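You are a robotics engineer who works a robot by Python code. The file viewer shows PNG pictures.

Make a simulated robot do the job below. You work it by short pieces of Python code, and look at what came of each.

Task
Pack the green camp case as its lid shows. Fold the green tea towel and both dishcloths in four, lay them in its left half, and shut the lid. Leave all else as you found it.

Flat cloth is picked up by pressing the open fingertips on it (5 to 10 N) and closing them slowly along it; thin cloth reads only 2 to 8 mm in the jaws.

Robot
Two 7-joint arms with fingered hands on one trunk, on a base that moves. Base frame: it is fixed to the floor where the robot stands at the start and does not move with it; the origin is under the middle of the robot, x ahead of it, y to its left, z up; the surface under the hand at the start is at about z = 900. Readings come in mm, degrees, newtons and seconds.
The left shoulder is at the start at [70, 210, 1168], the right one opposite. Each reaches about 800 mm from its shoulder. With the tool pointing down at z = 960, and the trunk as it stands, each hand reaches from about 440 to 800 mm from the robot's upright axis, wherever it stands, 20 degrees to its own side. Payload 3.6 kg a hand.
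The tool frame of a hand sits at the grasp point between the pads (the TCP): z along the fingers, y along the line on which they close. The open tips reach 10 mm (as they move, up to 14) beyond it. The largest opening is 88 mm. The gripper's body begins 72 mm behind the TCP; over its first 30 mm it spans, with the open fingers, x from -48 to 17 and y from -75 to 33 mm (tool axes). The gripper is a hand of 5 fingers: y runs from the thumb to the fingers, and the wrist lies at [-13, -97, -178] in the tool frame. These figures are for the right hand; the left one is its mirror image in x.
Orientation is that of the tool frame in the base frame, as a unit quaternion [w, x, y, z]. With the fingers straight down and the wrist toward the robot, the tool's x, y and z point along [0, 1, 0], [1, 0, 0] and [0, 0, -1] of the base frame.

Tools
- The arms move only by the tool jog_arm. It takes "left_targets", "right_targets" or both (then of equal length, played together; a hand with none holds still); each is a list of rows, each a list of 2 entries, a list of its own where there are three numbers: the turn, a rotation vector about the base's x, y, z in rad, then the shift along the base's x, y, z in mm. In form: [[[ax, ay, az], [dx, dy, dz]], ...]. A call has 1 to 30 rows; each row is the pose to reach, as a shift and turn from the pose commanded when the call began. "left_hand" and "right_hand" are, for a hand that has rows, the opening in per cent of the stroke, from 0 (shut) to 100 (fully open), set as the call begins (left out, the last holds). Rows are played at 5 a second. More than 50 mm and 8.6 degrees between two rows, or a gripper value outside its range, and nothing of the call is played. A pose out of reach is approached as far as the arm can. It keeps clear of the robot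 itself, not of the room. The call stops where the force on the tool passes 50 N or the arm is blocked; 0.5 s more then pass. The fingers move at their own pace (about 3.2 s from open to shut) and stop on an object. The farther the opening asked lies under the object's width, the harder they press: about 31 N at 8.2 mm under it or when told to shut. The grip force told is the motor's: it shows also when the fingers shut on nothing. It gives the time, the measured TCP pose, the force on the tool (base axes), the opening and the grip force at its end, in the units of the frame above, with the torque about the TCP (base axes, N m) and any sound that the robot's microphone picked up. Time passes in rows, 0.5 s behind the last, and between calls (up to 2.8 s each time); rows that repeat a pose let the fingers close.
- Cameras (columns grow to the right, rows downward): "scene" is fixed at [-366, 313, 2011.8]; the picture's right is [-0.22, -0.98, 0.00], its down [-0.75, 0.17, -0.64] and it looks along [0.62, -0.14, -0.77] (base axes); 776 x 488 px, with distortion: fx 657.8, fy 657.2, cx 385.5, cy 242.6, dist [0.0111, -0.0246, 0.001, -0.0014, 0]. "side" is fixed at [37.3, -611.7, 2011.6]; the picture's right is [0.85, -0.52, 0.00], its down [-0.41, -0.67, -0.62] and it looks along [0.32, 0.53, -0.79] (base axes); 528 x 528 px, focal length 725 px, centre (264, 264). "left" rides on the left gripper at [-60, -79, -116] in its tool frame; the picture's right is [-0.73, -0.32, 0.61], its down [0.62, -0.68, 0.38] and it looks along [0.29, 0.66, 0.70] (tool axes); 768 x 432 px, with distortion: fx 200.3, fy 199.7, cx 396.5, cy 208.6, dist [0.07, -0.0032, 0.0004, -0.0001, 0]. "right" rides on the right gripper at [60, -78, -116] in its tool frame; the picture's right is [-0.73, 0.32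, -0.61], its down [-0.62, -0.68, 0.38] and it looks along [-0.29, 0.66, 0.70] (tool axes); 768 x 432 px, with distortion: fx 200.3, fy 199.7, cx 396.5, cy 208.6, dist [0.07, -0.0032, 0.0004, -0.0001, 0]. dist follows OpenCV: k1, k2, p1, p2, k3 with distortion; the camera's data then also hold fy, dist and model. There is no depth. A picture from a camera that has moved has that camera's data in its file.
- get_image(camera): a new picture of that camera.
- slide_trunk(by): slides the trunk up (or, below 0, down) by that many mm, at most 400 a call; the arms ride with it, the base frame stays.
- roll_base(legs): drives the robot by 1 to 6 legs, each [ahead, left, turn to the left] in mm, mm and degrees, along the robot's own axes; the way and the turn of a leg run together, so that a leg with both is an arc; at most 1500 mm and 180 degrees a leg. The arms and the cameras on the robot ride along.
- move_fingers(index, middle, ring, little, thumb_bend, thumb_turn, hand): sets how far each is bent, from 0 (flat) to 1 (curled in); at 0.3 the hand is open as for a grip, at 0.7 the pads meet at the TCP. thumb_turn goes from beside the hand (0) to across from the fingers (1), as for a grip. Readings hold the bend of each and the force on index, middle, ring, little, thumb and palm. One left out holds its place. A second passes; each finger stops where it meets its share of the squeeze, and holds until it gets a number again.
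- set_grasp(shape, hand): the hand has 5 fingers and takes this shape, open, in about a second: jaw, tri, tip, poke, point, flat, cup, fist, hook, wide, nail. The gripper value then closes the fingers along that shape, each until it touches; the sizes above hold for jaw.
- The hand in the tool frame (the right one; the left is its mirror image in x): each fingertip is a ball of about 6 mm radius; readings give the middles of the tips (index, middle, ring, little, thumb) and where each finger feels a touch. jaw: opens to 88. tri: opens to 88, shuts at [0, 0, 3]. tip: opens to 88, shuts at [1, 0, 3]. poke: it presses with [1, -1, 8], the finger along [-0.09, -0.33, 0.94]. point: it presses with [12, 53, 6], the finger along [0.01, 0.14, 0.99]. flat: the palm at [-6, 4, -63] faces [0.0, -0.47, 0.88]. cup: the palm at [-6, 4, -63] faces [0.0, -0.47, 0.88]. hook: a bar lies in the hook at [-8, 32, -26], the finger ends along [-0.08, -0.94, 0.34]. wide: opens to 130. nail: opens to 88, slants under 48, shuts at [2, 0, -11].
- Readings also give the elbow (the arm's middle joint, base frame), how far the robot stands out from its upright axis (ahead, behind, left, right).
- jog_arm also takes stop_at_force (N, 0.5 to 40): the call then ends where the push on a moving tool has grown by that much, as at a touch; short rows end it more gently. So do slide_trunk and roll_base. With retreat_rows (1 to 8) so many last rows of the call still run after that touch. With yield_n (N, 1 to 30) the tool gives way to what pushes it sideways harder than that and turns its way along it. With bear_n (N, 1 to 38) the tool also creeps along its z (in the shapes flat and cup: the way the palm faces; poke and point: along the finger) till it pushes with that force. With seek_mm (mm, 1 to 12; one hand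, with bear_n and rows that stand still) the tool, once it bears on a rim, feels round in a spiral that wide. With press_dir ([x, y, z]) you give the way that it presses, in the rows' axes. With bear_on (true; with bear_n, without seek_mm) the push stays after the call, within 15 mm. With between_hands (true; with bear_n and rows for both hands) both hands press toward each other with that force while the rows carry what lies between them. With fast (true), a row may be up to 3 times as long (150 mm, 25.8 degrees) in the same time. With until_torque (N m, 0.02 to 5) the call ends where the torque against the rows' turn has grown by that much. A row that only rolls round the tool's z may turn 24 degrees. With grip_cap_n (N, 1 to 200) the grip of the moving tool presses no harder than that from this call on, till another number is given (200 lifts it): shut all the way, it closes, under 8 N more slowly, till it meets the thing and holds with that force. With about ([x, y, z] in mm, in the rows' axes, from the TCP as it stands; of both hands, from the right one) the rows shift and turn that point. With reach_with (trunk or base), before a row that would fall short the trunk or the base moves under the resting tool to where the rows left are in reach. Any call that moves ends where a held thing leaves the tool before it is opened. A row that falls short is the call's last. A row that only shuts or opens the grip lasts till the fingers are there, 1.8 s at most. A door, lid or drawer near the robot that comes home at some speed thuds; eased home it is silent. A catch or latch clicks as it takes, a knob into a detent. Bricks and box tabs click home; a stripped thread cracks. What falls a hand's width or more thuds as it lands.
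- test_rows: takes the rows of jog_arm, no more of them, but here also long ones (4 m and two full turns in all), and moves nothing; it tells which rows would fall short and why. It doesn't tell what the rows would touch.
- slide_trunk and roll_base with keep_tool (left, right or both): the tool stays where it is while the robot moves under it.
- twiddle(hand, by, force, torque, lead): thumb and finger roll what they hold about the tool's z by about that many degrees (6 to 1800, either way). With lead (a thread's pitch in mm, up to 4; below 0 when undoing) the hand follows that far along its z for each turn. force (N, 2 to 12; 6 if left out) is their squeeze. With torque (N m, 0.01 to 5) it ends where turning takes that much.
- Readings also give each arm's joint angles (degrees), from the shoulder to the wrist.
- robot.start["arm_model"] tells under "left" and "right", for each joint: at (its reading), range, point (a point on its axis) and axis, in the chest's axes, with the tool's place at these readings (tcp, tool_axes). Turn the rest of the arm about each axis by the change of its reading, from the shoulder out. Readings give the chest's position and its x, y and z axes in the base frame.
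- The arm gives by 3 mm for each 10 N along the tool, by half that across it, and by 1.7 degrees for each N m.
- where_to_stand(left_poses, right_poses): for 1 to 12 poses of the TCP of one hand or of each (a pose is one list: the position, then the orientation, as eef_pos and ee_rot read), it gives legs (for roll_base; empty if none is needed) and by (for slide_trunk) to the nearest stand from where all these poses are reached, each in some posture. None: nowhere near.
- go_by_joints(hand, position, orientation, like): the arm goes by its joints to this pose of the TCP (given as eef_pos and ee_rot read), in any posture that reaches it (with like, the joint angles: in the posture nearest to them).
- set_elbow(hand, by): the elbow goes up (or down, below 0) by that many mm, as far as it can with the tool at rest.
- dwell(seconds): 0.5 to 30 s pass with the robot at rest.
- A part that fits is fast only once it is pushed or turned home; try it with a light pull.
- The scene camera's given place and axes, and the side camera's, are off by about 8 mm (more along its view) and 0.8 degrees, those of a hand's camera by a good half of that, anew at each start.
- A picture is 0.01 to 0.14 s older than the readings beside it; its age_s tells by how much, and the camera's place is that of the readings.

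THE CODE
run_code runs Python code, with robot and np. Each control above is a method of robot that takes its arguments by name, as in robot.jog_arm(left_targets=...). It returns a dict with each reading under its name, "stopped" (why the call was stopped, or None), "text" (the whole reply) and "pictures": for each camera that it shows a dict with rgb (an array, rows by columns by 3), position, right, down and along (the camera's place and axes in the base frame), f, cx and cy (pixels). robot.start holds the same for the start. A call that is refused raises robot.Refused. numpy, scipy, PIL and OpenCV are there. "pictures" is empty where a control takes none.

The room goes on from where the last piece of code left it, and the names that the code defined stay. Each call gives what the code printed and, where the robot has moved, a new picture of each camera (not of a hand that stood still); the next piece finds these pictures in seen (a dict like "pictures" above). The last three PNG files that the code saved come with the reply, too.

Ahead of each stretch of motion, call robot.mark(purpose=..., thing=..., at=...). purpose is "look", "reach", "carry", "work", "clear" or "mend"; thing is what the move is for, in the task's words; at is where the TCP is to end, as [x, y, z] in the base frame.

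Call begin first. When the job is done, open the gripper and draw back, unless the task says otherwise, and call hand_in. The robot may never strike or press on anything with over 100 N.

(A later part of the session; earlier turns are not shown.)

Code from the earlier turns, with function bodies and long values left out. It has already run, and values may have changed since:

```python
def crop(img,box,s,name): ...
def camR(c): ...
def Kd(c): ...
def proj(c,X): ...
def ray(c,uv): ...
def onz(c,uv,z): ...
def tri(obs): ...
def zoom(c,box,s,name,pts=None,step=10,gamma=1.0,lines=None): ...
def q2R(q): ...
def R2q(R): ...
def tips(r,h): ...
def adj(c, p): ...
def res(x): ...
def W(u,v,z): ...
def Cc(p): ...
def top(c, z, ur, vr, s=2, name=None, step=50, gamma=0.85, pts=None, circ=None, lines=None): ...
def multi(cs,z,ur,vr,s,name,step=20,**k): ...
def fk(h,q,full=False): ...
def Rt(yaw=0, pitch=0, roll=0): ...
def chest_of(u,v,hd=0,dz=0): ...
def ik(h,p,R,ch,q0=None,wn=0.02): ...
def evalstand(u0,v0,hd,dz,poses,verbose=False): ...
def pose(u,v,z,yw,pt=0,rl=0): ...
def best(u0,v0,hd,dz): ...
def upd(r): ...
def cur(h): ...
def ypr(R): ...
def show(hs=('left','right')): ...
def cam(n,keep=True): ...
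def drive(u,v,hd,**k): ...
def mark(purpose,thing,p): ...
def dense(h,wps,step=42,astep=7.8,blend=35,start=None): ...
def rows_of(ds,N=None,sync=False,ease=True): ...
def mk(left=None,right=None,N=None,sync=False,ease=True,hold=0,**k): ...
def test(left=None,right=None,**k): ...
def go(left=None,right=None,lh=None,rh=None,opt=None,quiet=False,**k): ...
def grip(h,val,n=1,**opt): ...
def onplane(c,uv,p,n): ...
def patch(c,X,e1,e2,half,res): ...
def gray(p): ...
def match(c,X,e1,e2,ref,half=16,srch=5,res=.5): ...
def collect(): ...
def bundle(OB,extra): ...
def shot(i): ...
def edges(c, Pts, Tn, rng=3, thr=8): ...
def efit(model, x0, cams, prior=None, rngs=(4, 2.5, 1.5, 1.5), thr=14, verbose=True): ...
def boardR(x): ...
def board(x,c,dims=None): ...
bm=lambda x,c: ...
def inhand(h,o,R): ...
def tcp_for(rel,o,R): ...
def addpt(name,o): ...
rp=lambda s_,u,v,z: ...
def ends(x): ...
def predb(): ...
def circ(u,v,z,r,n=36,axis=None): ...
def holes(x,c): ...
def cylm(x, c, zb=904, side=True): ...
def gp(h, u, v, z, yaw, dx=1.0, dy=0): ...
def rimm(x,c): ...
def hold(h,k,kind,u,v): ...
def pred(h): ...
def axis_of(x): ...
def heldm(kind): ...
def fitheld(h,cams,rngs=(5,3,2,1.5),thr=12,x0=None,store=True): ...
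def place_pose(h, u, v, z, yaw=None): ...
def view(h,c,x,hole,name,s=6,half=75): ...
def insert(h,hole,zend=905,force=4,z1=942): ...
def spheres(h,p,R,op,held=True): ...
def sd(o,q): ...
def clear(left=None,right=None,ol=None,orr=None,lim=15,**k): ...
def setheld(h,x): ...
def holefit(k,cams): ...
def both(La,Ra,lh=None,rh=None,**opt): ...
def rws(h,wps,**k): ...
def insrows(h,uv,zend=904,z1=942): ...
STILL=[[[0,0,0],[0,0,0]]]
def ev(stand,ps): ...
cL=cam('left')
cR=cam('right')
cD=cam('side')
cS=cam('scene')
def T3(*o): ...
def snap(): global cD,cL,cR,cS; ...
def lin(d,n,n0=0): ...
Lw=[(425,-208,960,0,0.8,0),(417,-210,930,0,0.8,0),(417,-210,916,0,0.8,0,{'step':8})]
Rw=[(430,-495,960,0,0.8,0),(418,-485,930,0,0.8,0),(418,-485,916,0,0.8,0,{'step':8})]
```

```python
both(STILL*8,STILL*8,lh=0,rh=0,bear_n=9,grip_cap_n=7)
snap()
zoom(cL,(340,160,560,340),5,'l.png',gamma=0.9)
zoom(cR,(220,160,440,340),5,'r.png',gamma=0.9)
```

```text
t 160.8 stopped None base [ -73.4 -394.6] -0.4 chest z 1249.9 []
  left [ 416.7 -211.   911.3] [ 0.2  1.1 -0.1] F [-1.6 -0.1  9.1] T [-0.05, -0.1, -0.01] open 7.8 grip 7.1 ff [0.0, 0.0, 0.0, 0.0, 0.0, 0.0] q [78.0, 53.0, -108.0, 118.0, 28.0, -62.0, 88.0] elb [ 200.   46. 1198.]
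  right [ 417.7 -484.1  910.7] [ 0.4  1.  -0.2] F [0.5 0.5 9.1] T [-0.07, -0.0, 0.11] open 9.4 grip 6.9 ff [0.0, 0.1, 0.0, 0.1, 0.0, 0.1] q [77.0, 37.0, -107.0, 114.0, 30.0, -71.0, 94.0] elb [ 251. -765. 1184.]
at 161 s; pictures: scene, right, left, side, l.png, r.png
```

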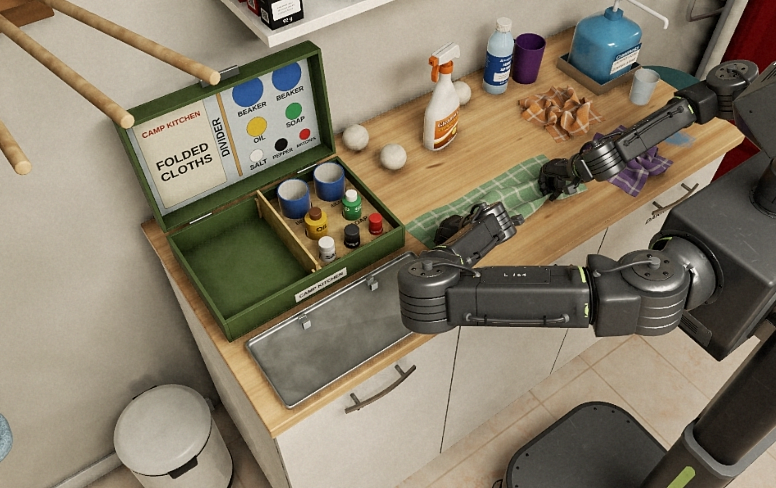

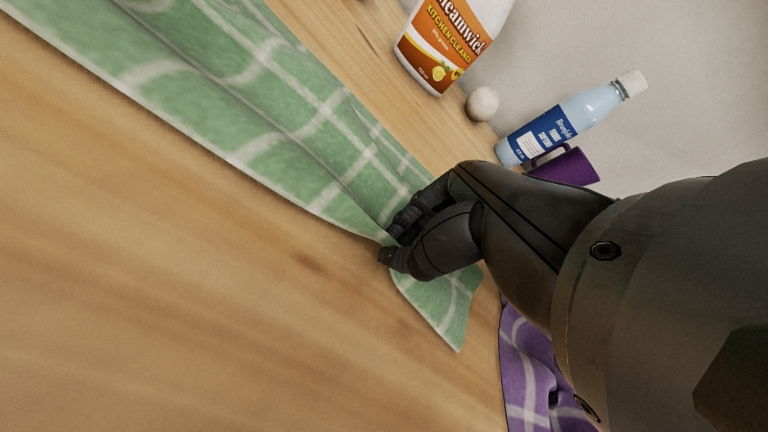

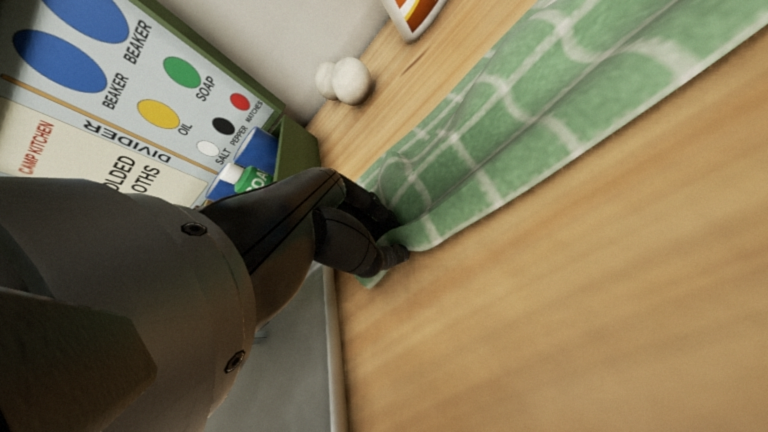

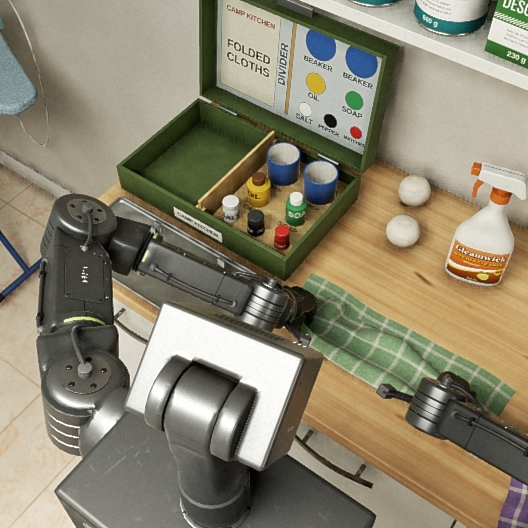

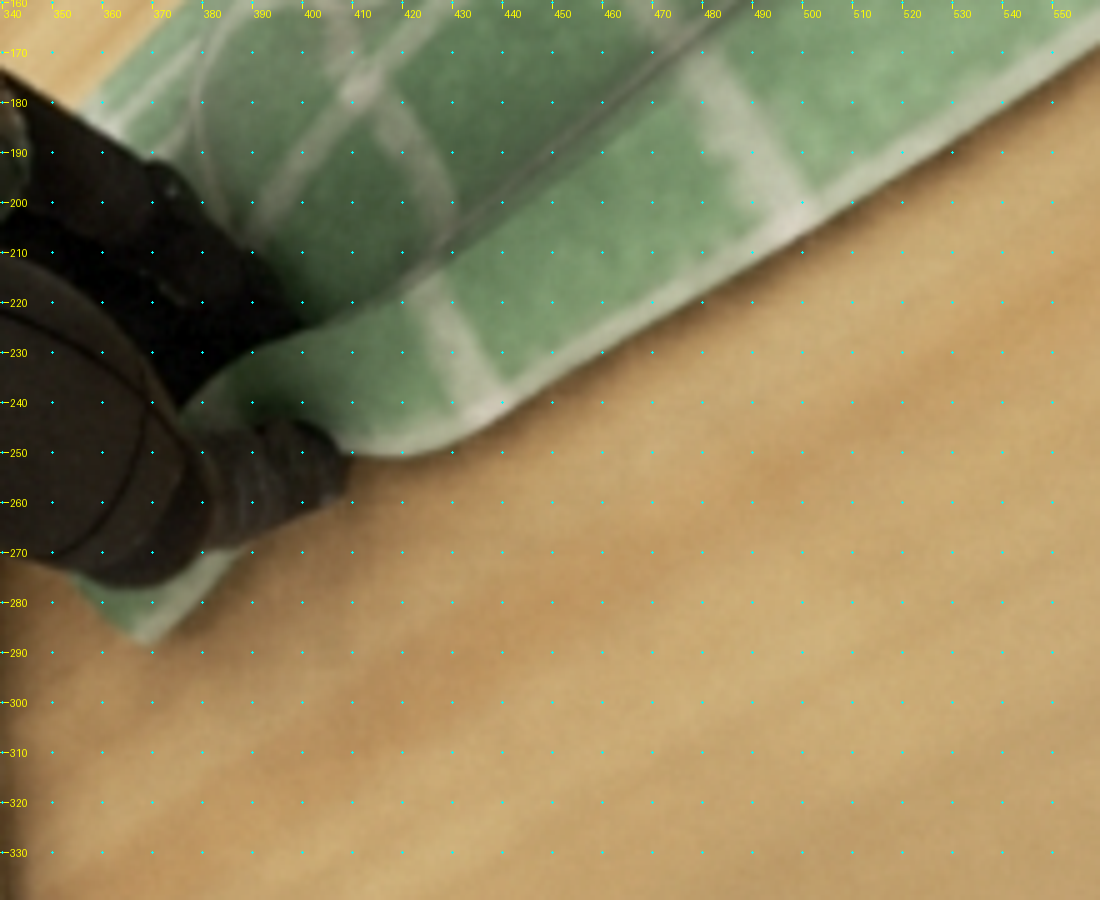

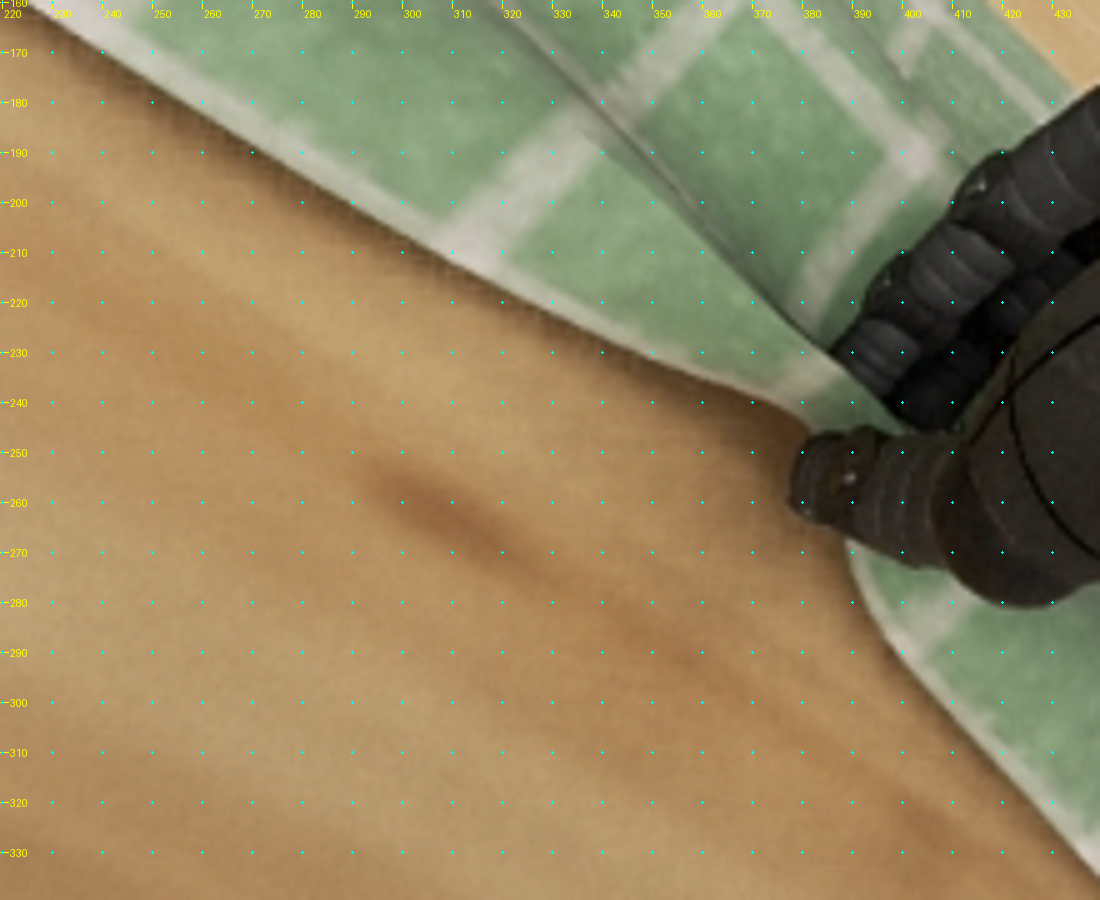

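```python
mark('mend','green tea towel',(500,-210,1090))
Lw=[(420,-210,940,0,0.8,0),(460,-209,1020,-3,5,0),(500,-208,1090,-5,10,0)]
Rw=[(421,-485,940,0,0.8,0),(461,-486,1020,3,5,0),(501,-487,1090,5,10,0)]
go(left=Lw,right=Rw,lh=0,rh=0,step=25,opt=dict(grip_cap_n=16),hold=0)
```

```text
t 163.4 stopped None base [ -73.4 -394.7] -0.4 chest z 1249.7 []
  left [ 500.  -207.4 1085.6] [-5.2  9.5  0.2] F [ 0.1 -2.6 -1.7] T [0.08, -0.12, 0.06] open 5.1 grip 16.7 ff [0.0, 0.0, 0.0, 0.1, 0.0, 0.0] q [97.0, 55.0, -99.0, 114.0, 50.0, -61.0, 67.0] elb [ 200.   50. 1270.]
  right [ 501.7 -487.4 1086.2] [4.7 9.9 0. ] F [-0.2  1.9 -0.9] T [-0.01, -0.08, -0.07] open 0.0 grip 16.6 ff [0.1, 0.1, 0.0, 0.0, 0.0, 0.0] q [95.0, 39.0, -97.0, 111.0, 46.0, -70.0, 77.0] elb [ 251. -776. 1268.]
at 163 s; pictures: scene, right, left, side
```

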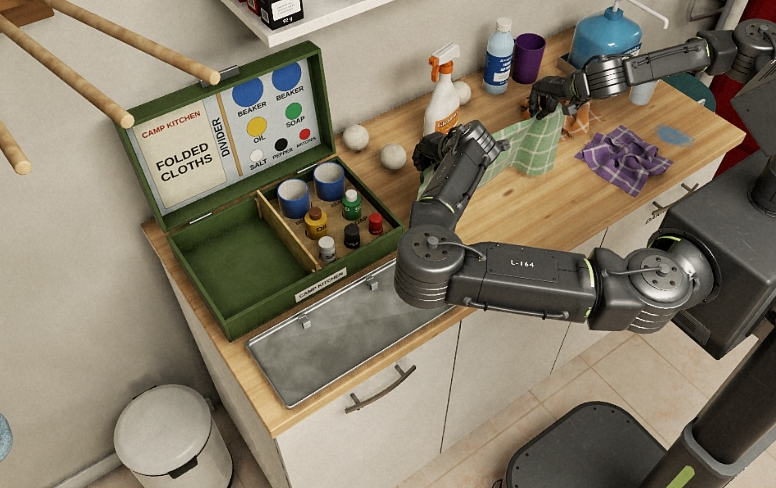

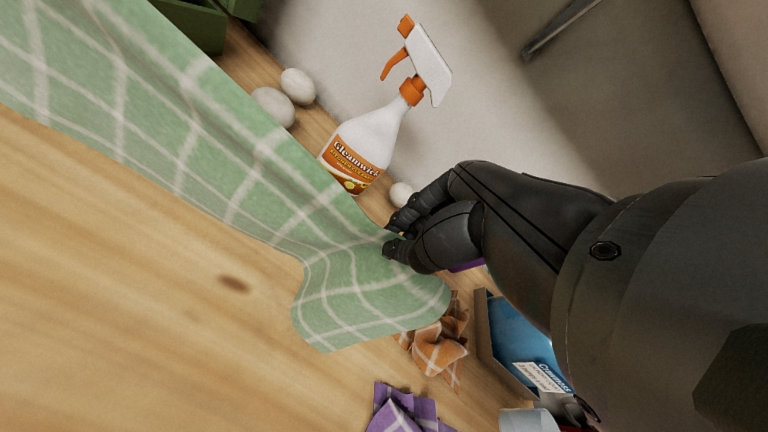

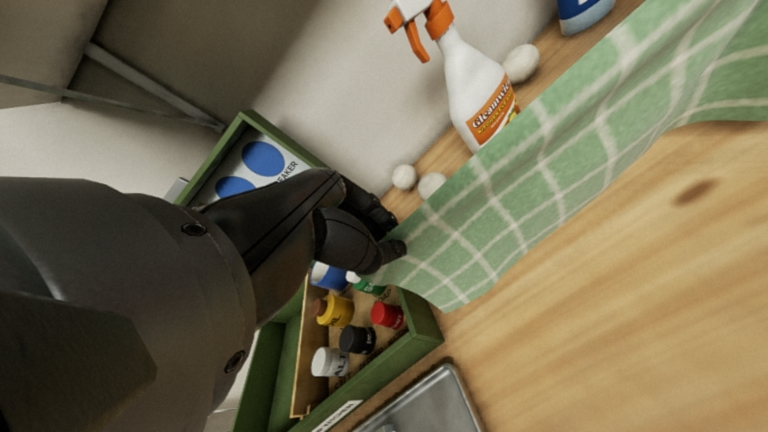

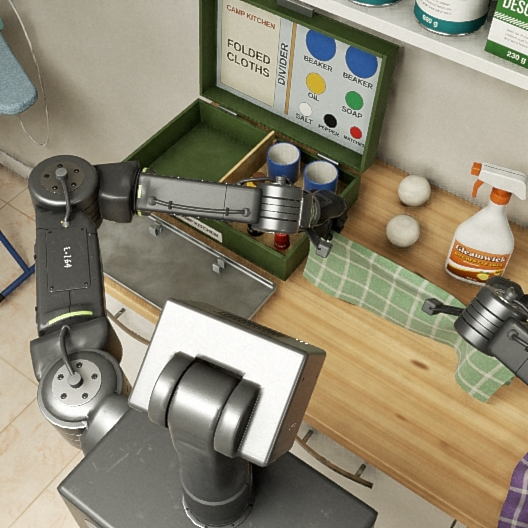

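```python
snap()
zoom(cS,(400,80,600,210),6,'s.png')
zoom(cR,(220,140,480,380),4,'r.png',gamma=0.9)
zoom(cD,(290,210,528,420),5,'d.png')
```

```text
at 167 s; pictures: s.png, r.png, d.png
```

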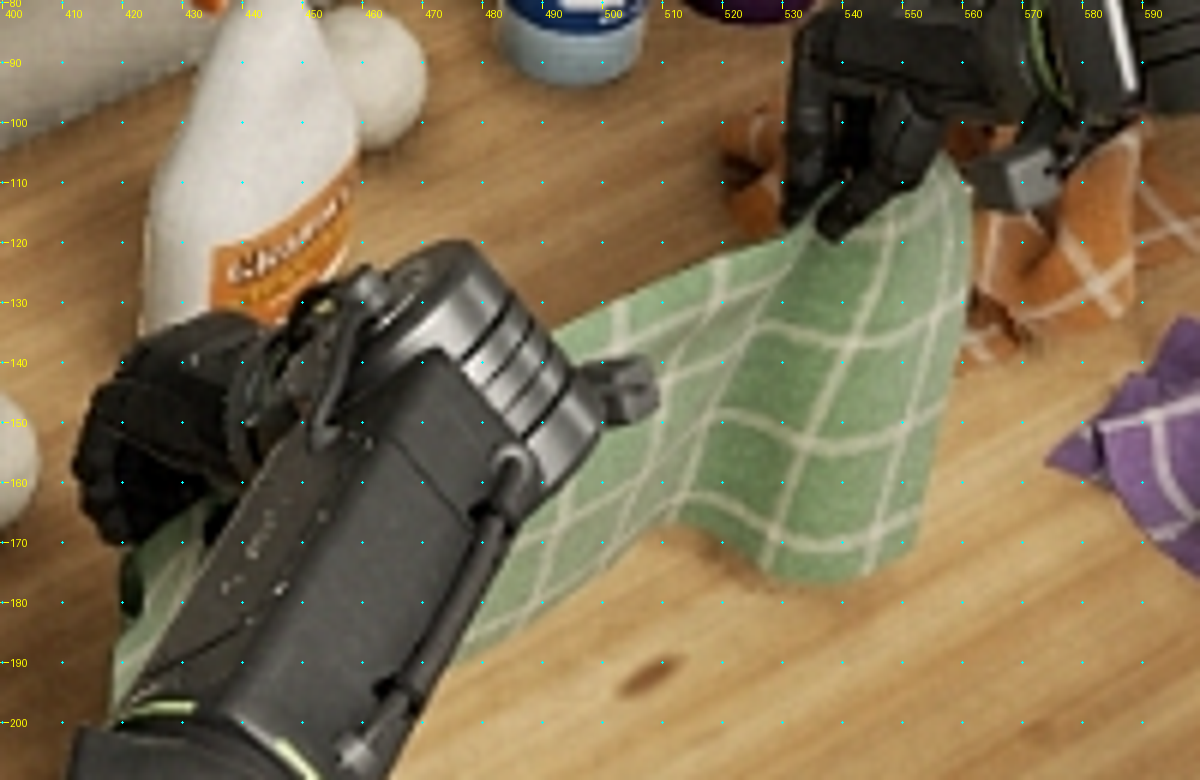

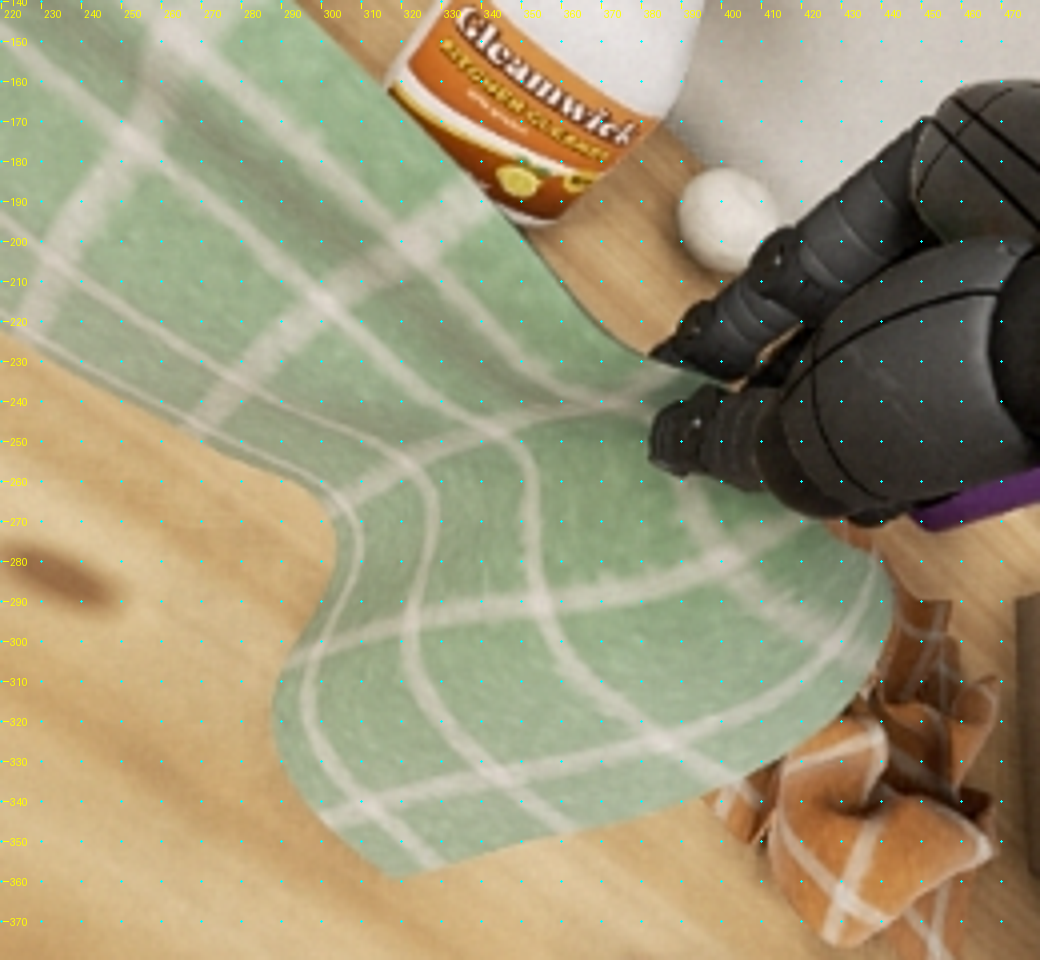

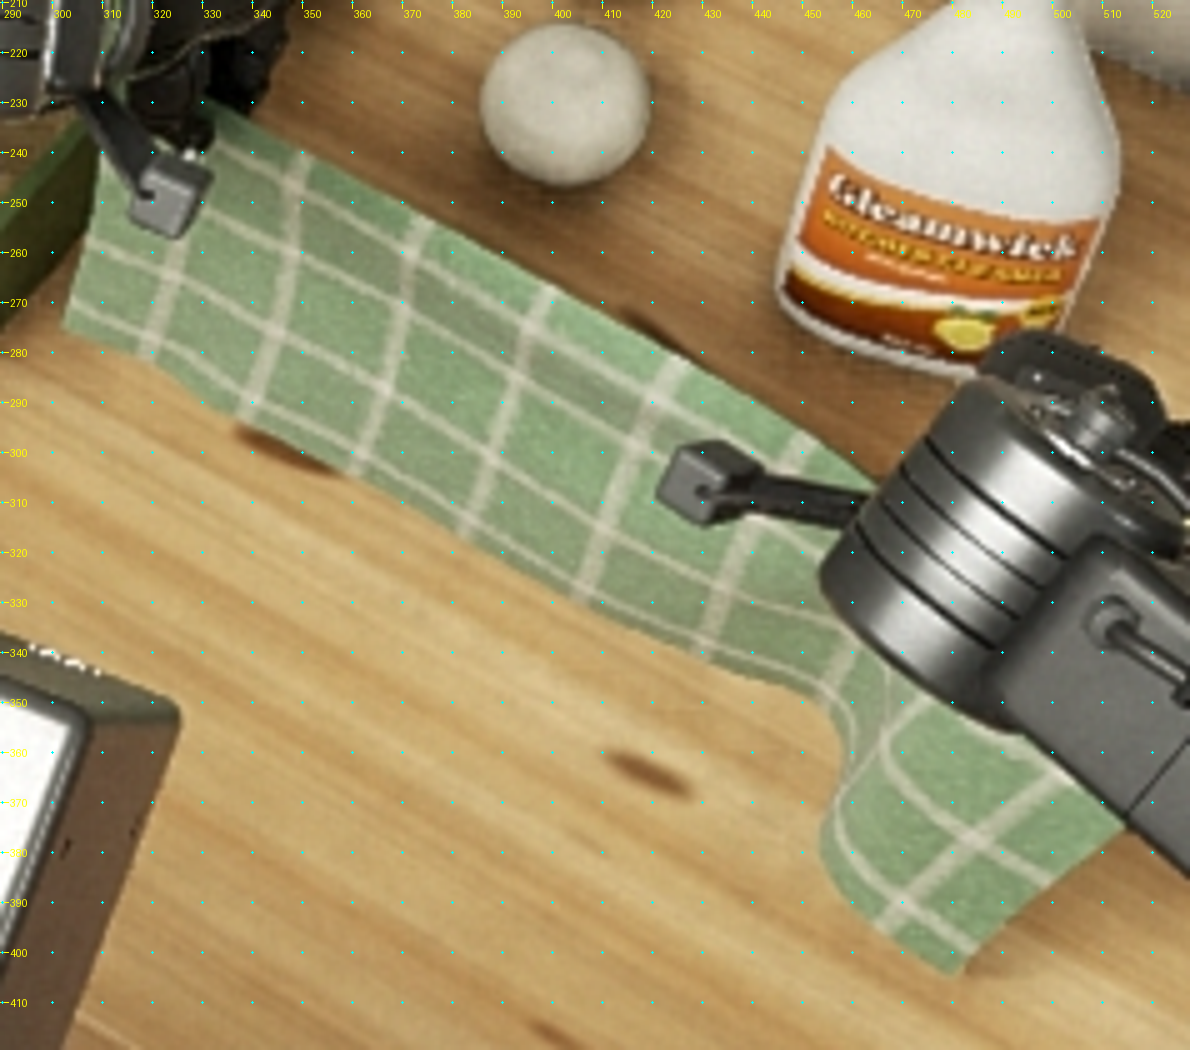

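```python
Lw=[(600,-212,1082,-5,10,0),(598,-212,1048,-5,10,0),(520,-210,1034,-5,8,0),(445,-208,1000,-6,6,0),(398,-207,952,-8,4,0),(374,-206,922,-8,2,0)]
Rw=[(601,-491,1082,5,10,0),(599,-491,1048,5,10,0),(521,-489,1034,5,8,0),(446,-487,1000,6,6,0),(399,-486,952,8,4,0),(375,-485,922,8,2,0)]
clear(Lw,Rw,ol=0,orr=0)
print(robot.start['arm_model']['right'])
```

```text
11 rows; hands apart 132 {}
every row is in reach
{'at': [142.9, 24.2, -129.33, 117.47, 88.56, -54.58, 88.7], 'range': [[-66.0, 170.0], [-23.0, 147.0], [-147.0, 147.0], [2.0, 144.0], [-164.0, 164.0], [-81.0, 81.0], [-172.0, 172.0]], 'point': [[68.0, -143.7, 0.1], [68.0, -211.6, 0.0], [118.5, -249.4, 67.0], [256.7, -317.0, 219.6], [314.3, -242.2, 194.9], [386.6, -80.7, 106.0], [419.8, -80.6, 62.2]], 'axis': [[0.0, -1.0, -0.0011], [0.7986, 0.0007, -0.6019], [0.549, -0.4107, 0.728], [-0.4614, 0.5773, 0.6737], [0.3652, 0.8156, -0.4488], [0.7967, -0.0245, 0.6039], [0.6041, 0.0015, -0.7969]], 'slides': [False, False, False, False, False, False, False], 'tcp': [484.0, -67.7, -71.5], 'tool_axes': [[0.0005, 1.0, 0.0023], [1.0, -0.0005, 0.0028], [0.0028, 0.0023, -1.0]]}
at 168 s; pictures: scene, side
```

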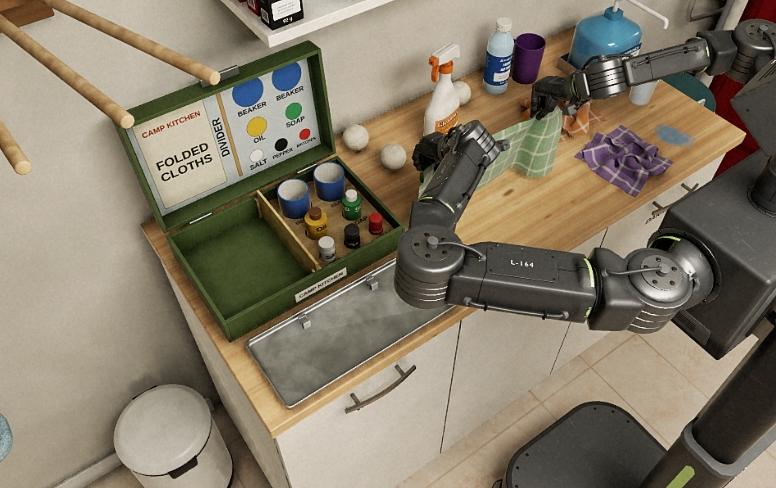

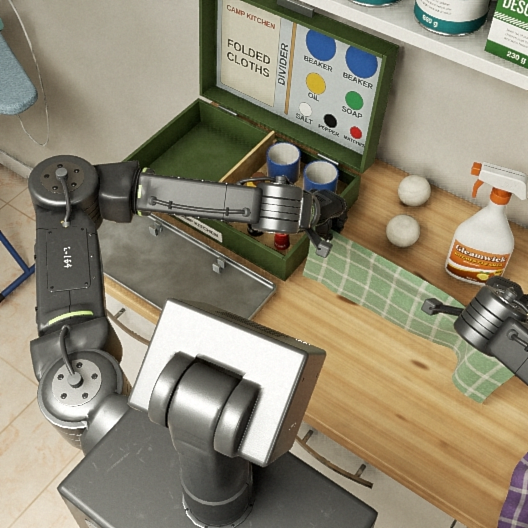

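```python
print(T3((cR,(318,359)),(cD,(480,404))))
mark('mend','green tea towel',(398,-207,952))
Lw=[(550,-210,1100,-5,10,0),(600,-212,1092,-5,10,0),(598,-212,1050,-5,10,0),(520,-210,1036,-5,8,0),(445,-208,1002,-6,6,0),(400,-207,955,-8,4,0)]
Rw=[(551,-489,1100,5,10,0),(601,-491,1092,5,10,0),(599,-491,1050,5,10,0),(521,-489,1036,5,8,0),(446,-487,1002,6,6,0),(401,-486,955,8,4,0)]
go(left=Lw,right=Rw,step=18)
snap()
multi([cS,cD],903,(330,620),(-640,-100),1.6,'m1.png',50)
```

```text
[ 461.  -539.4  919.1] [0.3, 0.2]
[ 461.  -539.4  919.1]
t 172.4 stopped None base [ -73.4 -394.7] -0.4 chest z 1249.7 []
  left [ 400.7 -207.   954.7] [-7.8  4.3  0.1] F [ 0.1 -2.2  0. ] T [0.05, -0.0, 0.03] open 5.1 grip 16.5 ff [0.0, 0.0, 0.0, 0.1, 0.1, 0.0] q [81.0, 61.0, -106.0, 128.0, 29.0, -60.0, 80.0] elb [ 170.   71. 1215.]
  right [ 400.8 -485.4  954.8] [7.9 4.1 0.1] F [ 0.   1.4 -0.4] T [0.09, -0.05, 0.01] open 0.0 grip 15.9 ff [0.0, 0.0, 0.1, 0.0, 0.0, 0.0] q [80.0, 43.0, -104.0, 124.0, 29.0, -71.0, 88.0] elb [ 236. -791. 1201.]
at 173 s; pictures: scene, right, left, side, m1.png
```

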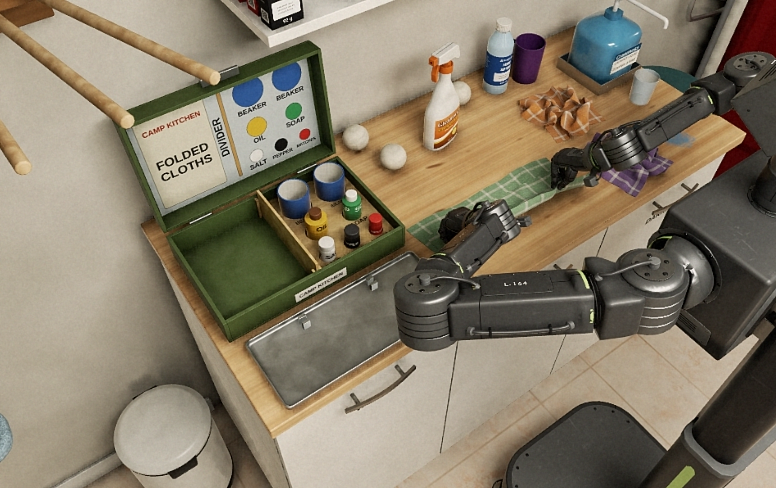

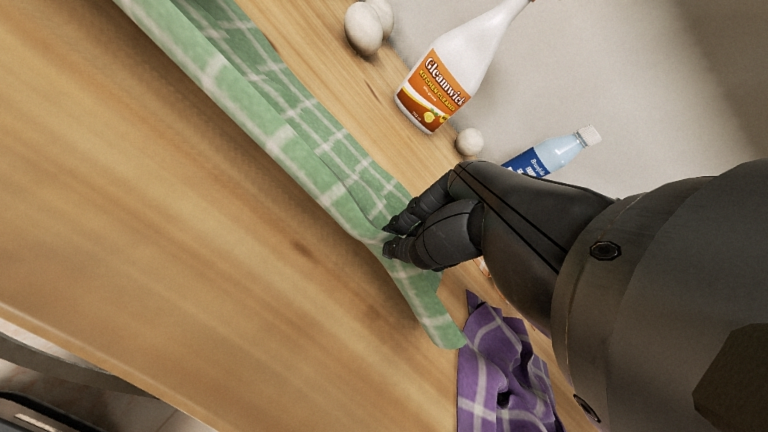

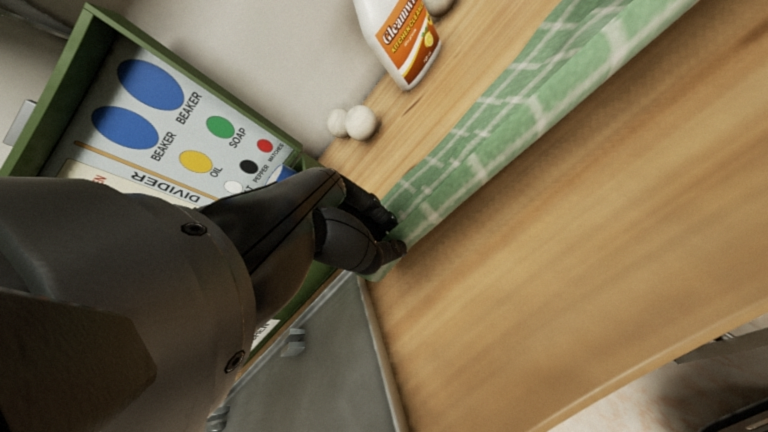

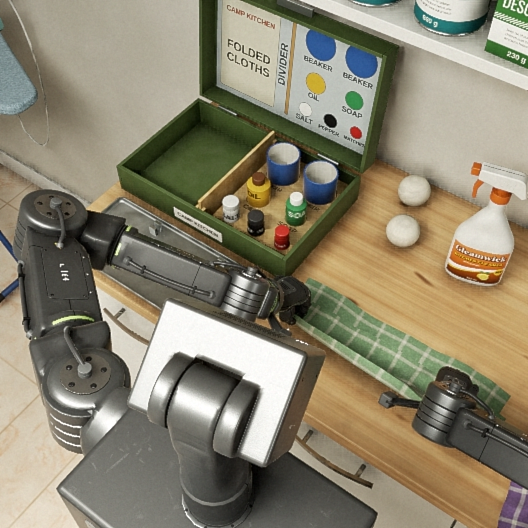

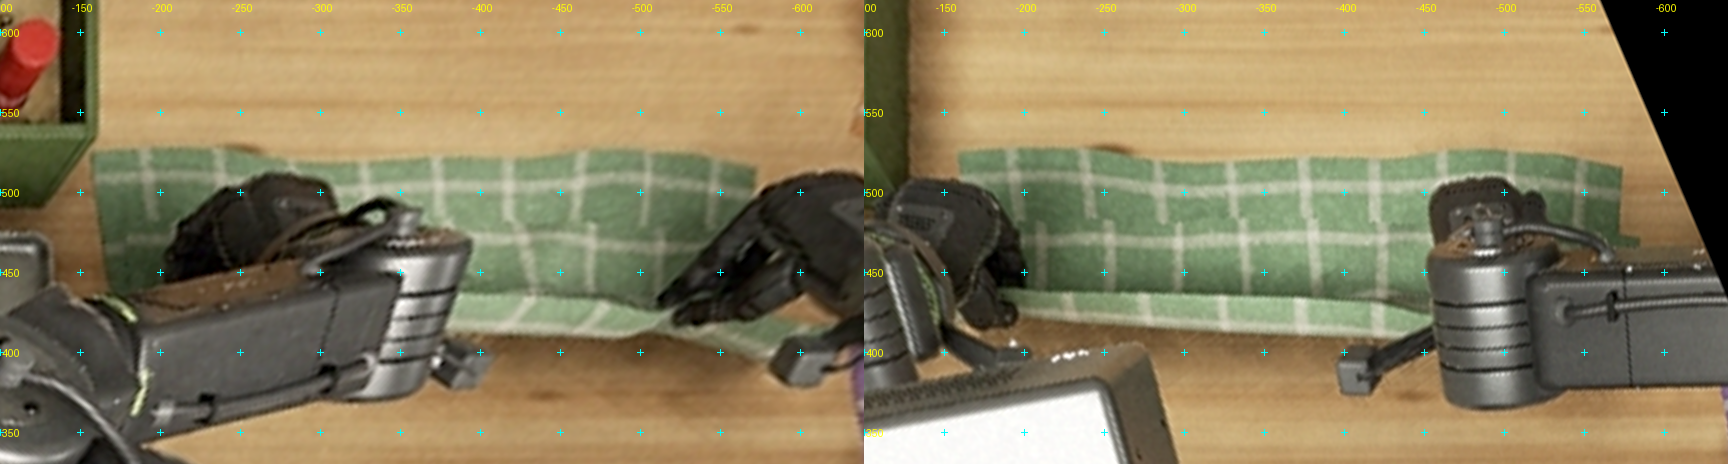

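```python
Lw=[(392,-205,935,0,3,0),(391,-204,917,6,2,0,{'step':8})]
Rw=[(392,-484,935,8,3,0),(391,-483,917,8,2,0,{'step':8})]
clear(Lw,Rw,ol=45,orr=45)
mark('mend','green tea towel',(408,-202,912))
go(left=Lw,right=Rw,step=14)
both(STILL*5,STILL*5,bear_n=7)
snap()
zoom(cL,(340,120,560,340),4,'l.png',gamma=0.9)
zoom(cR,(260,140,480,360),4,'r.png',gamma=0.9)
multi([cS,cD],903,(330,620),(-640,-100),1.6,'m1.png',50)
```

```text
5 rows; hands apart 119 {}
every row is in reach
t 174.2 stopped None base [ -73.4 -394.7] -0.4 chest z 1250.2 []
  left [ 390.5 -203.7  916.8] [6.  1.9 0.1] F [-0.7 -3.5  0.4] T [-0.01, -0.04, -0.01] open 4.7 grip 15.9 ff [0.0, 0.0, 0.0, 0.0, 0.0, 0.0] q [74.0, 56.0, -106.0, 125.0, 24.0, -71.0, 94.0] elb [ 186.   55. 1191.]
  right [ 390.5 -483.3  917.4] [ 7.8  2.3 -0.3] F [0.4 3.4 0.4] T [0.02, 0.05, -0.03] open 0.0 grip 15.7 ff [0.0, 0.0, 0.1, 0.0, 0.0, 0.1] q [76.0, 41.0, -107.0, 122.0, 26.0, -70.0, 91.0] elb [ 238. -784. 1183.]
t 175.5 stopped None base [ -73.4 -394.7] -0.4 chest z 1250.4 []
  left [ 390.7 -204.1  910.7] [6.1 2.1 0.2] F [-1.4 -2.4  8.6] T [0.03, -0.08, 0.0] open 4.7 grip 16.4 ff [0.1, 0.0, 0.1, 0.1, 0.0, 0.1] q [74.0, 56.0, -106.0, 124.0, 23.0, -70.0, 94.0] elb [ 187.   53. 1187.]
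  right [ 390.8 -483.1  914.1] [ 7.9  2.2 -0.1] F [0.4 2.2 6. ] T [0.06, 0.01, 0.01] open 0.0 grip 15.9 ff [0.1, 0.0, 0.1, 0.0, 0.0, 0.0] q [76.0, 40.0, -107.0, 121.0, 25.0, -69.0, 90.0] elb [ 238. -782. 1181.]
at 175 s; pictures: scene, right, left, side, l.png, r.png, m1.png
```

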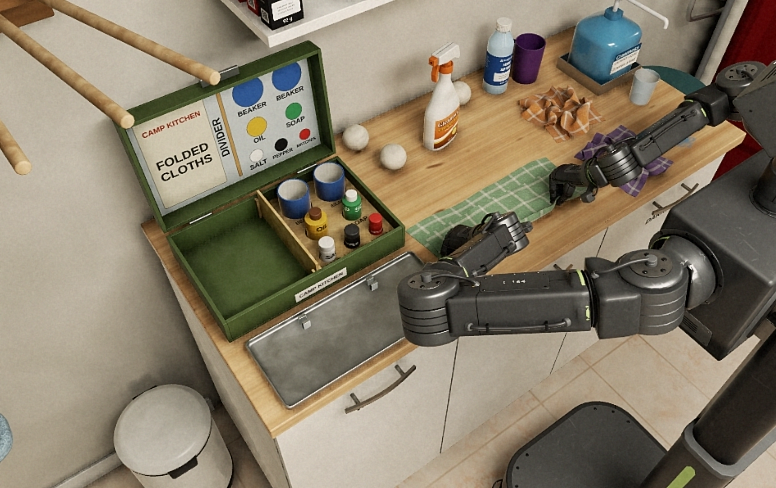

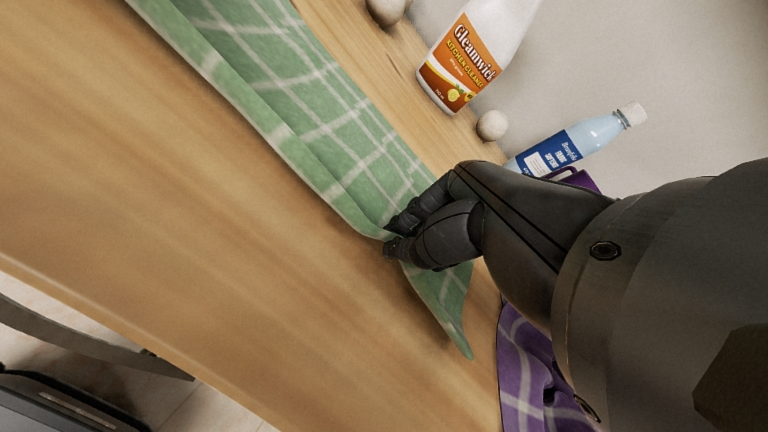

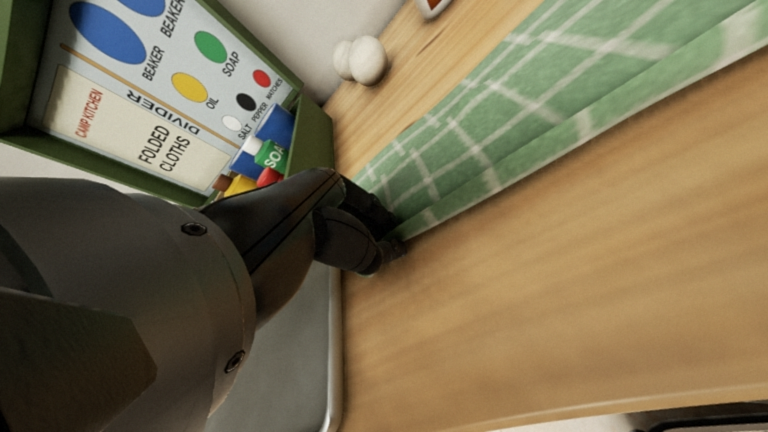

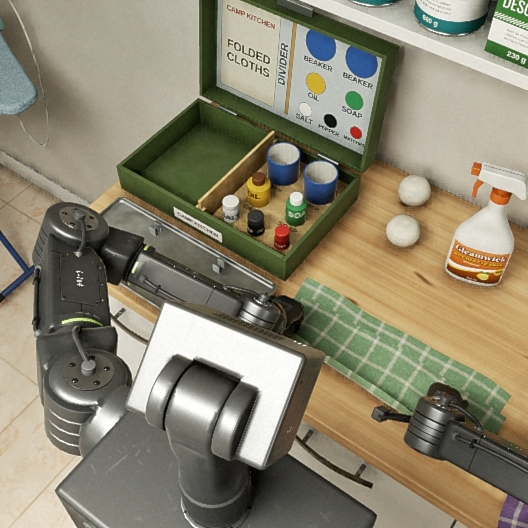

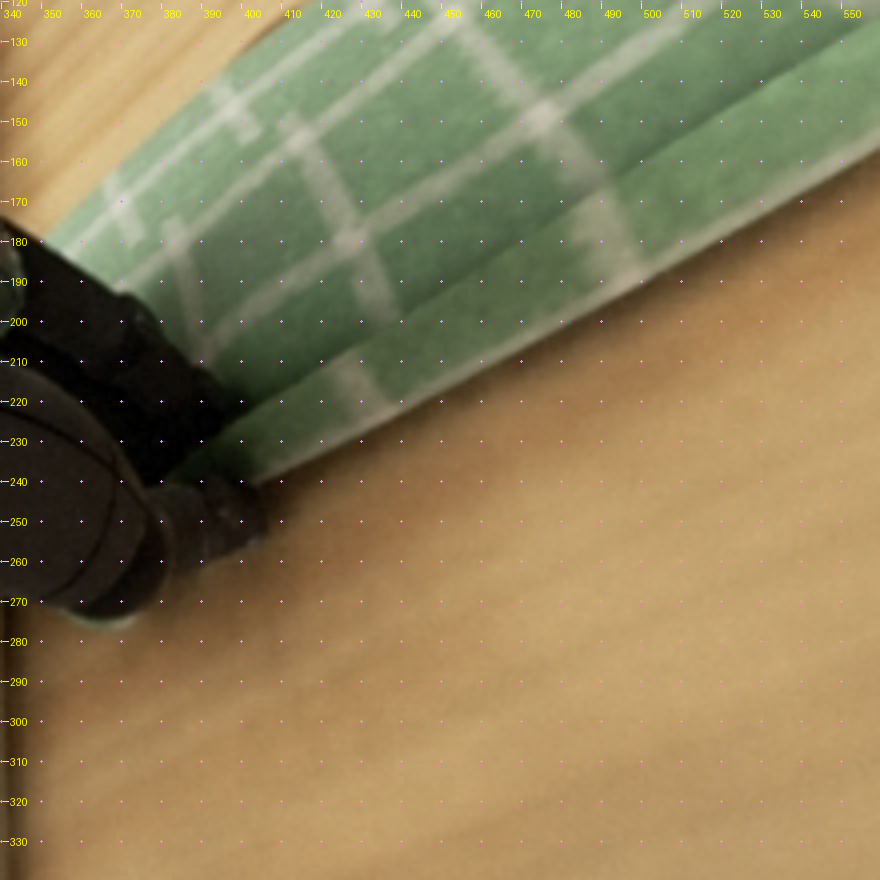

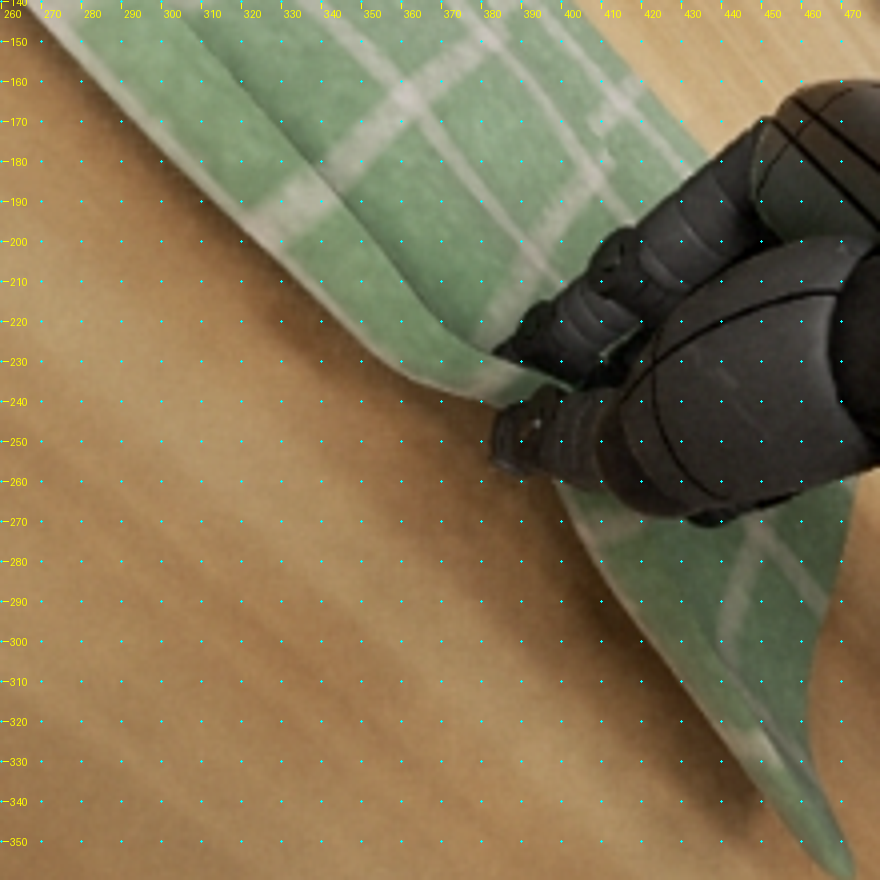

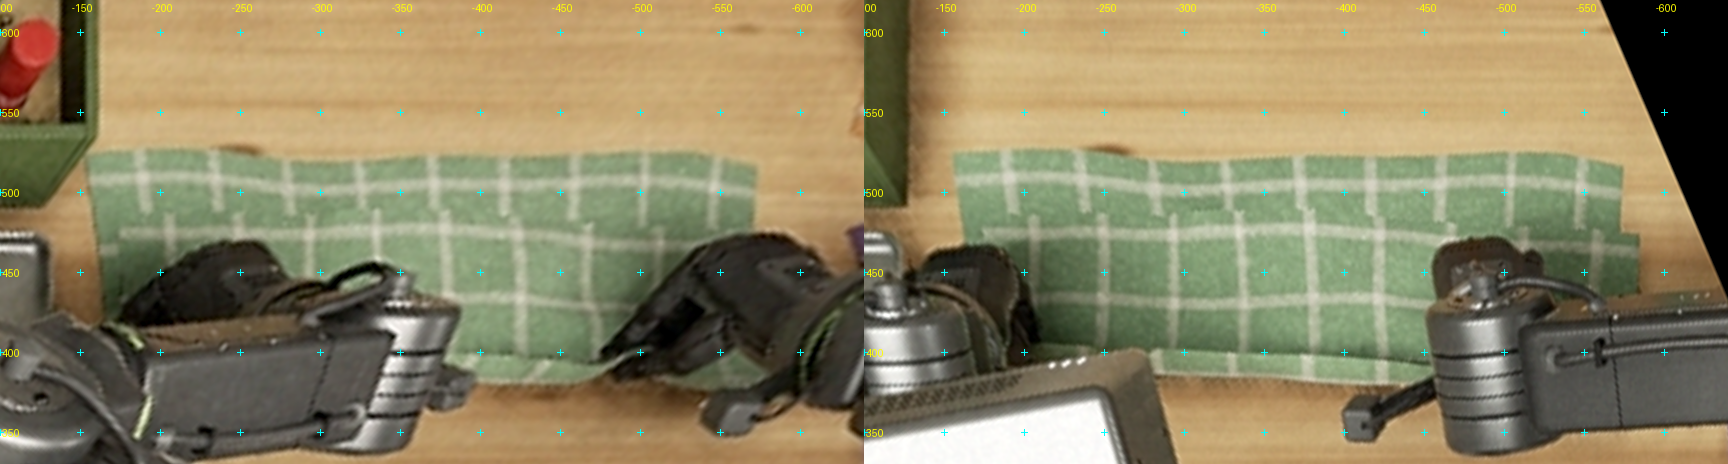

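```python
Lw=[(394,-203,934,6,3,0),(411,-201,934,6,3,0),(413,-200,917,6,2,0)]
Rw=[(394,-482,936,8,3,0),(412,-480,936,8,3,0),(414,-479,918,8,2,0)]
go(left=Lw,right=Rw,step=10,blend=8)
both(STILL*5,STILL*5,bear_n=7)
snap()
zoom(cL,(340,120,560,340),4,'l.png',gamma=0.9)
zoom(cR,(260,140,480,360),4,'r.png',gamma=0.9)
multi([cS,cD],903,(330,620),(-640,-100),1.6,'m1.png',50)
```

```text
t 177.4 stopped None base [ -73.4 -394.7] -0.4 chest z 1250.2 []
  left [ 412.8 -200.2  913.1] [ 6.1  1.5 -0.3] F [-0.3 -3.   0.1] T [0.01, -0.03, -0.02] open 4.7 grip 16.4 ff [0.0, 0.0, 0.0, 0.1, 0.0, 0.0] q [74.0, 55.0, -104.0, 120.0, 27.0, -68.0, 91.0] elb [ 190.   51. 1189.]
  right [ 414.  -479.4  915. ] [ 8.1  1.8 -0.2] F [-0.1  2.2  0.8] T [0.1, 0.02, 0.02] open 0.0 grip 16.5 ff [0.0, 0.0, 0.0, 0.0, 0.0, 0.1] q [76.0, 39.0, -105.0, 116.0, 28.0, -67.0, 88.0] elb [ 242. -776. 1181.]
t 178.5 stopped None base [ -73.4 -394.6] -0.4 chest z 1250.3 []
  left [ 412.7 -200.2  910.9] [ 6.1  1.7 -0.3] F [-0.7 -2.5  6.9] T [0.04, 0.0, 0.0] open 4.7 grip 16.1 ff [0.0, 0.1, 0.1, 0.0, 0.0, 0.1] q [74.0, 55.0, -104.0, 120.0, 26.0, -67.0, 91.0] elb [ 191.   50. 1187.]
  right [ 414.2 -479.3  914. ] [ 8.  2. -0.] F [-0.3  2.5  7.3] T [-0.01, 0.02, -0.03] open 0.0 grip 16.0 ff [0.1, 0.0, 0.0, 0.0, 0.1, 0.0] q [76.0, 39.0, -105.0, 116.0, 28.0, -67.0, 87.0] elb [ 243. -775. 1180.]
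at 179 s; pictures: scene, right, left, side, l.png, r.png, m1.png
```

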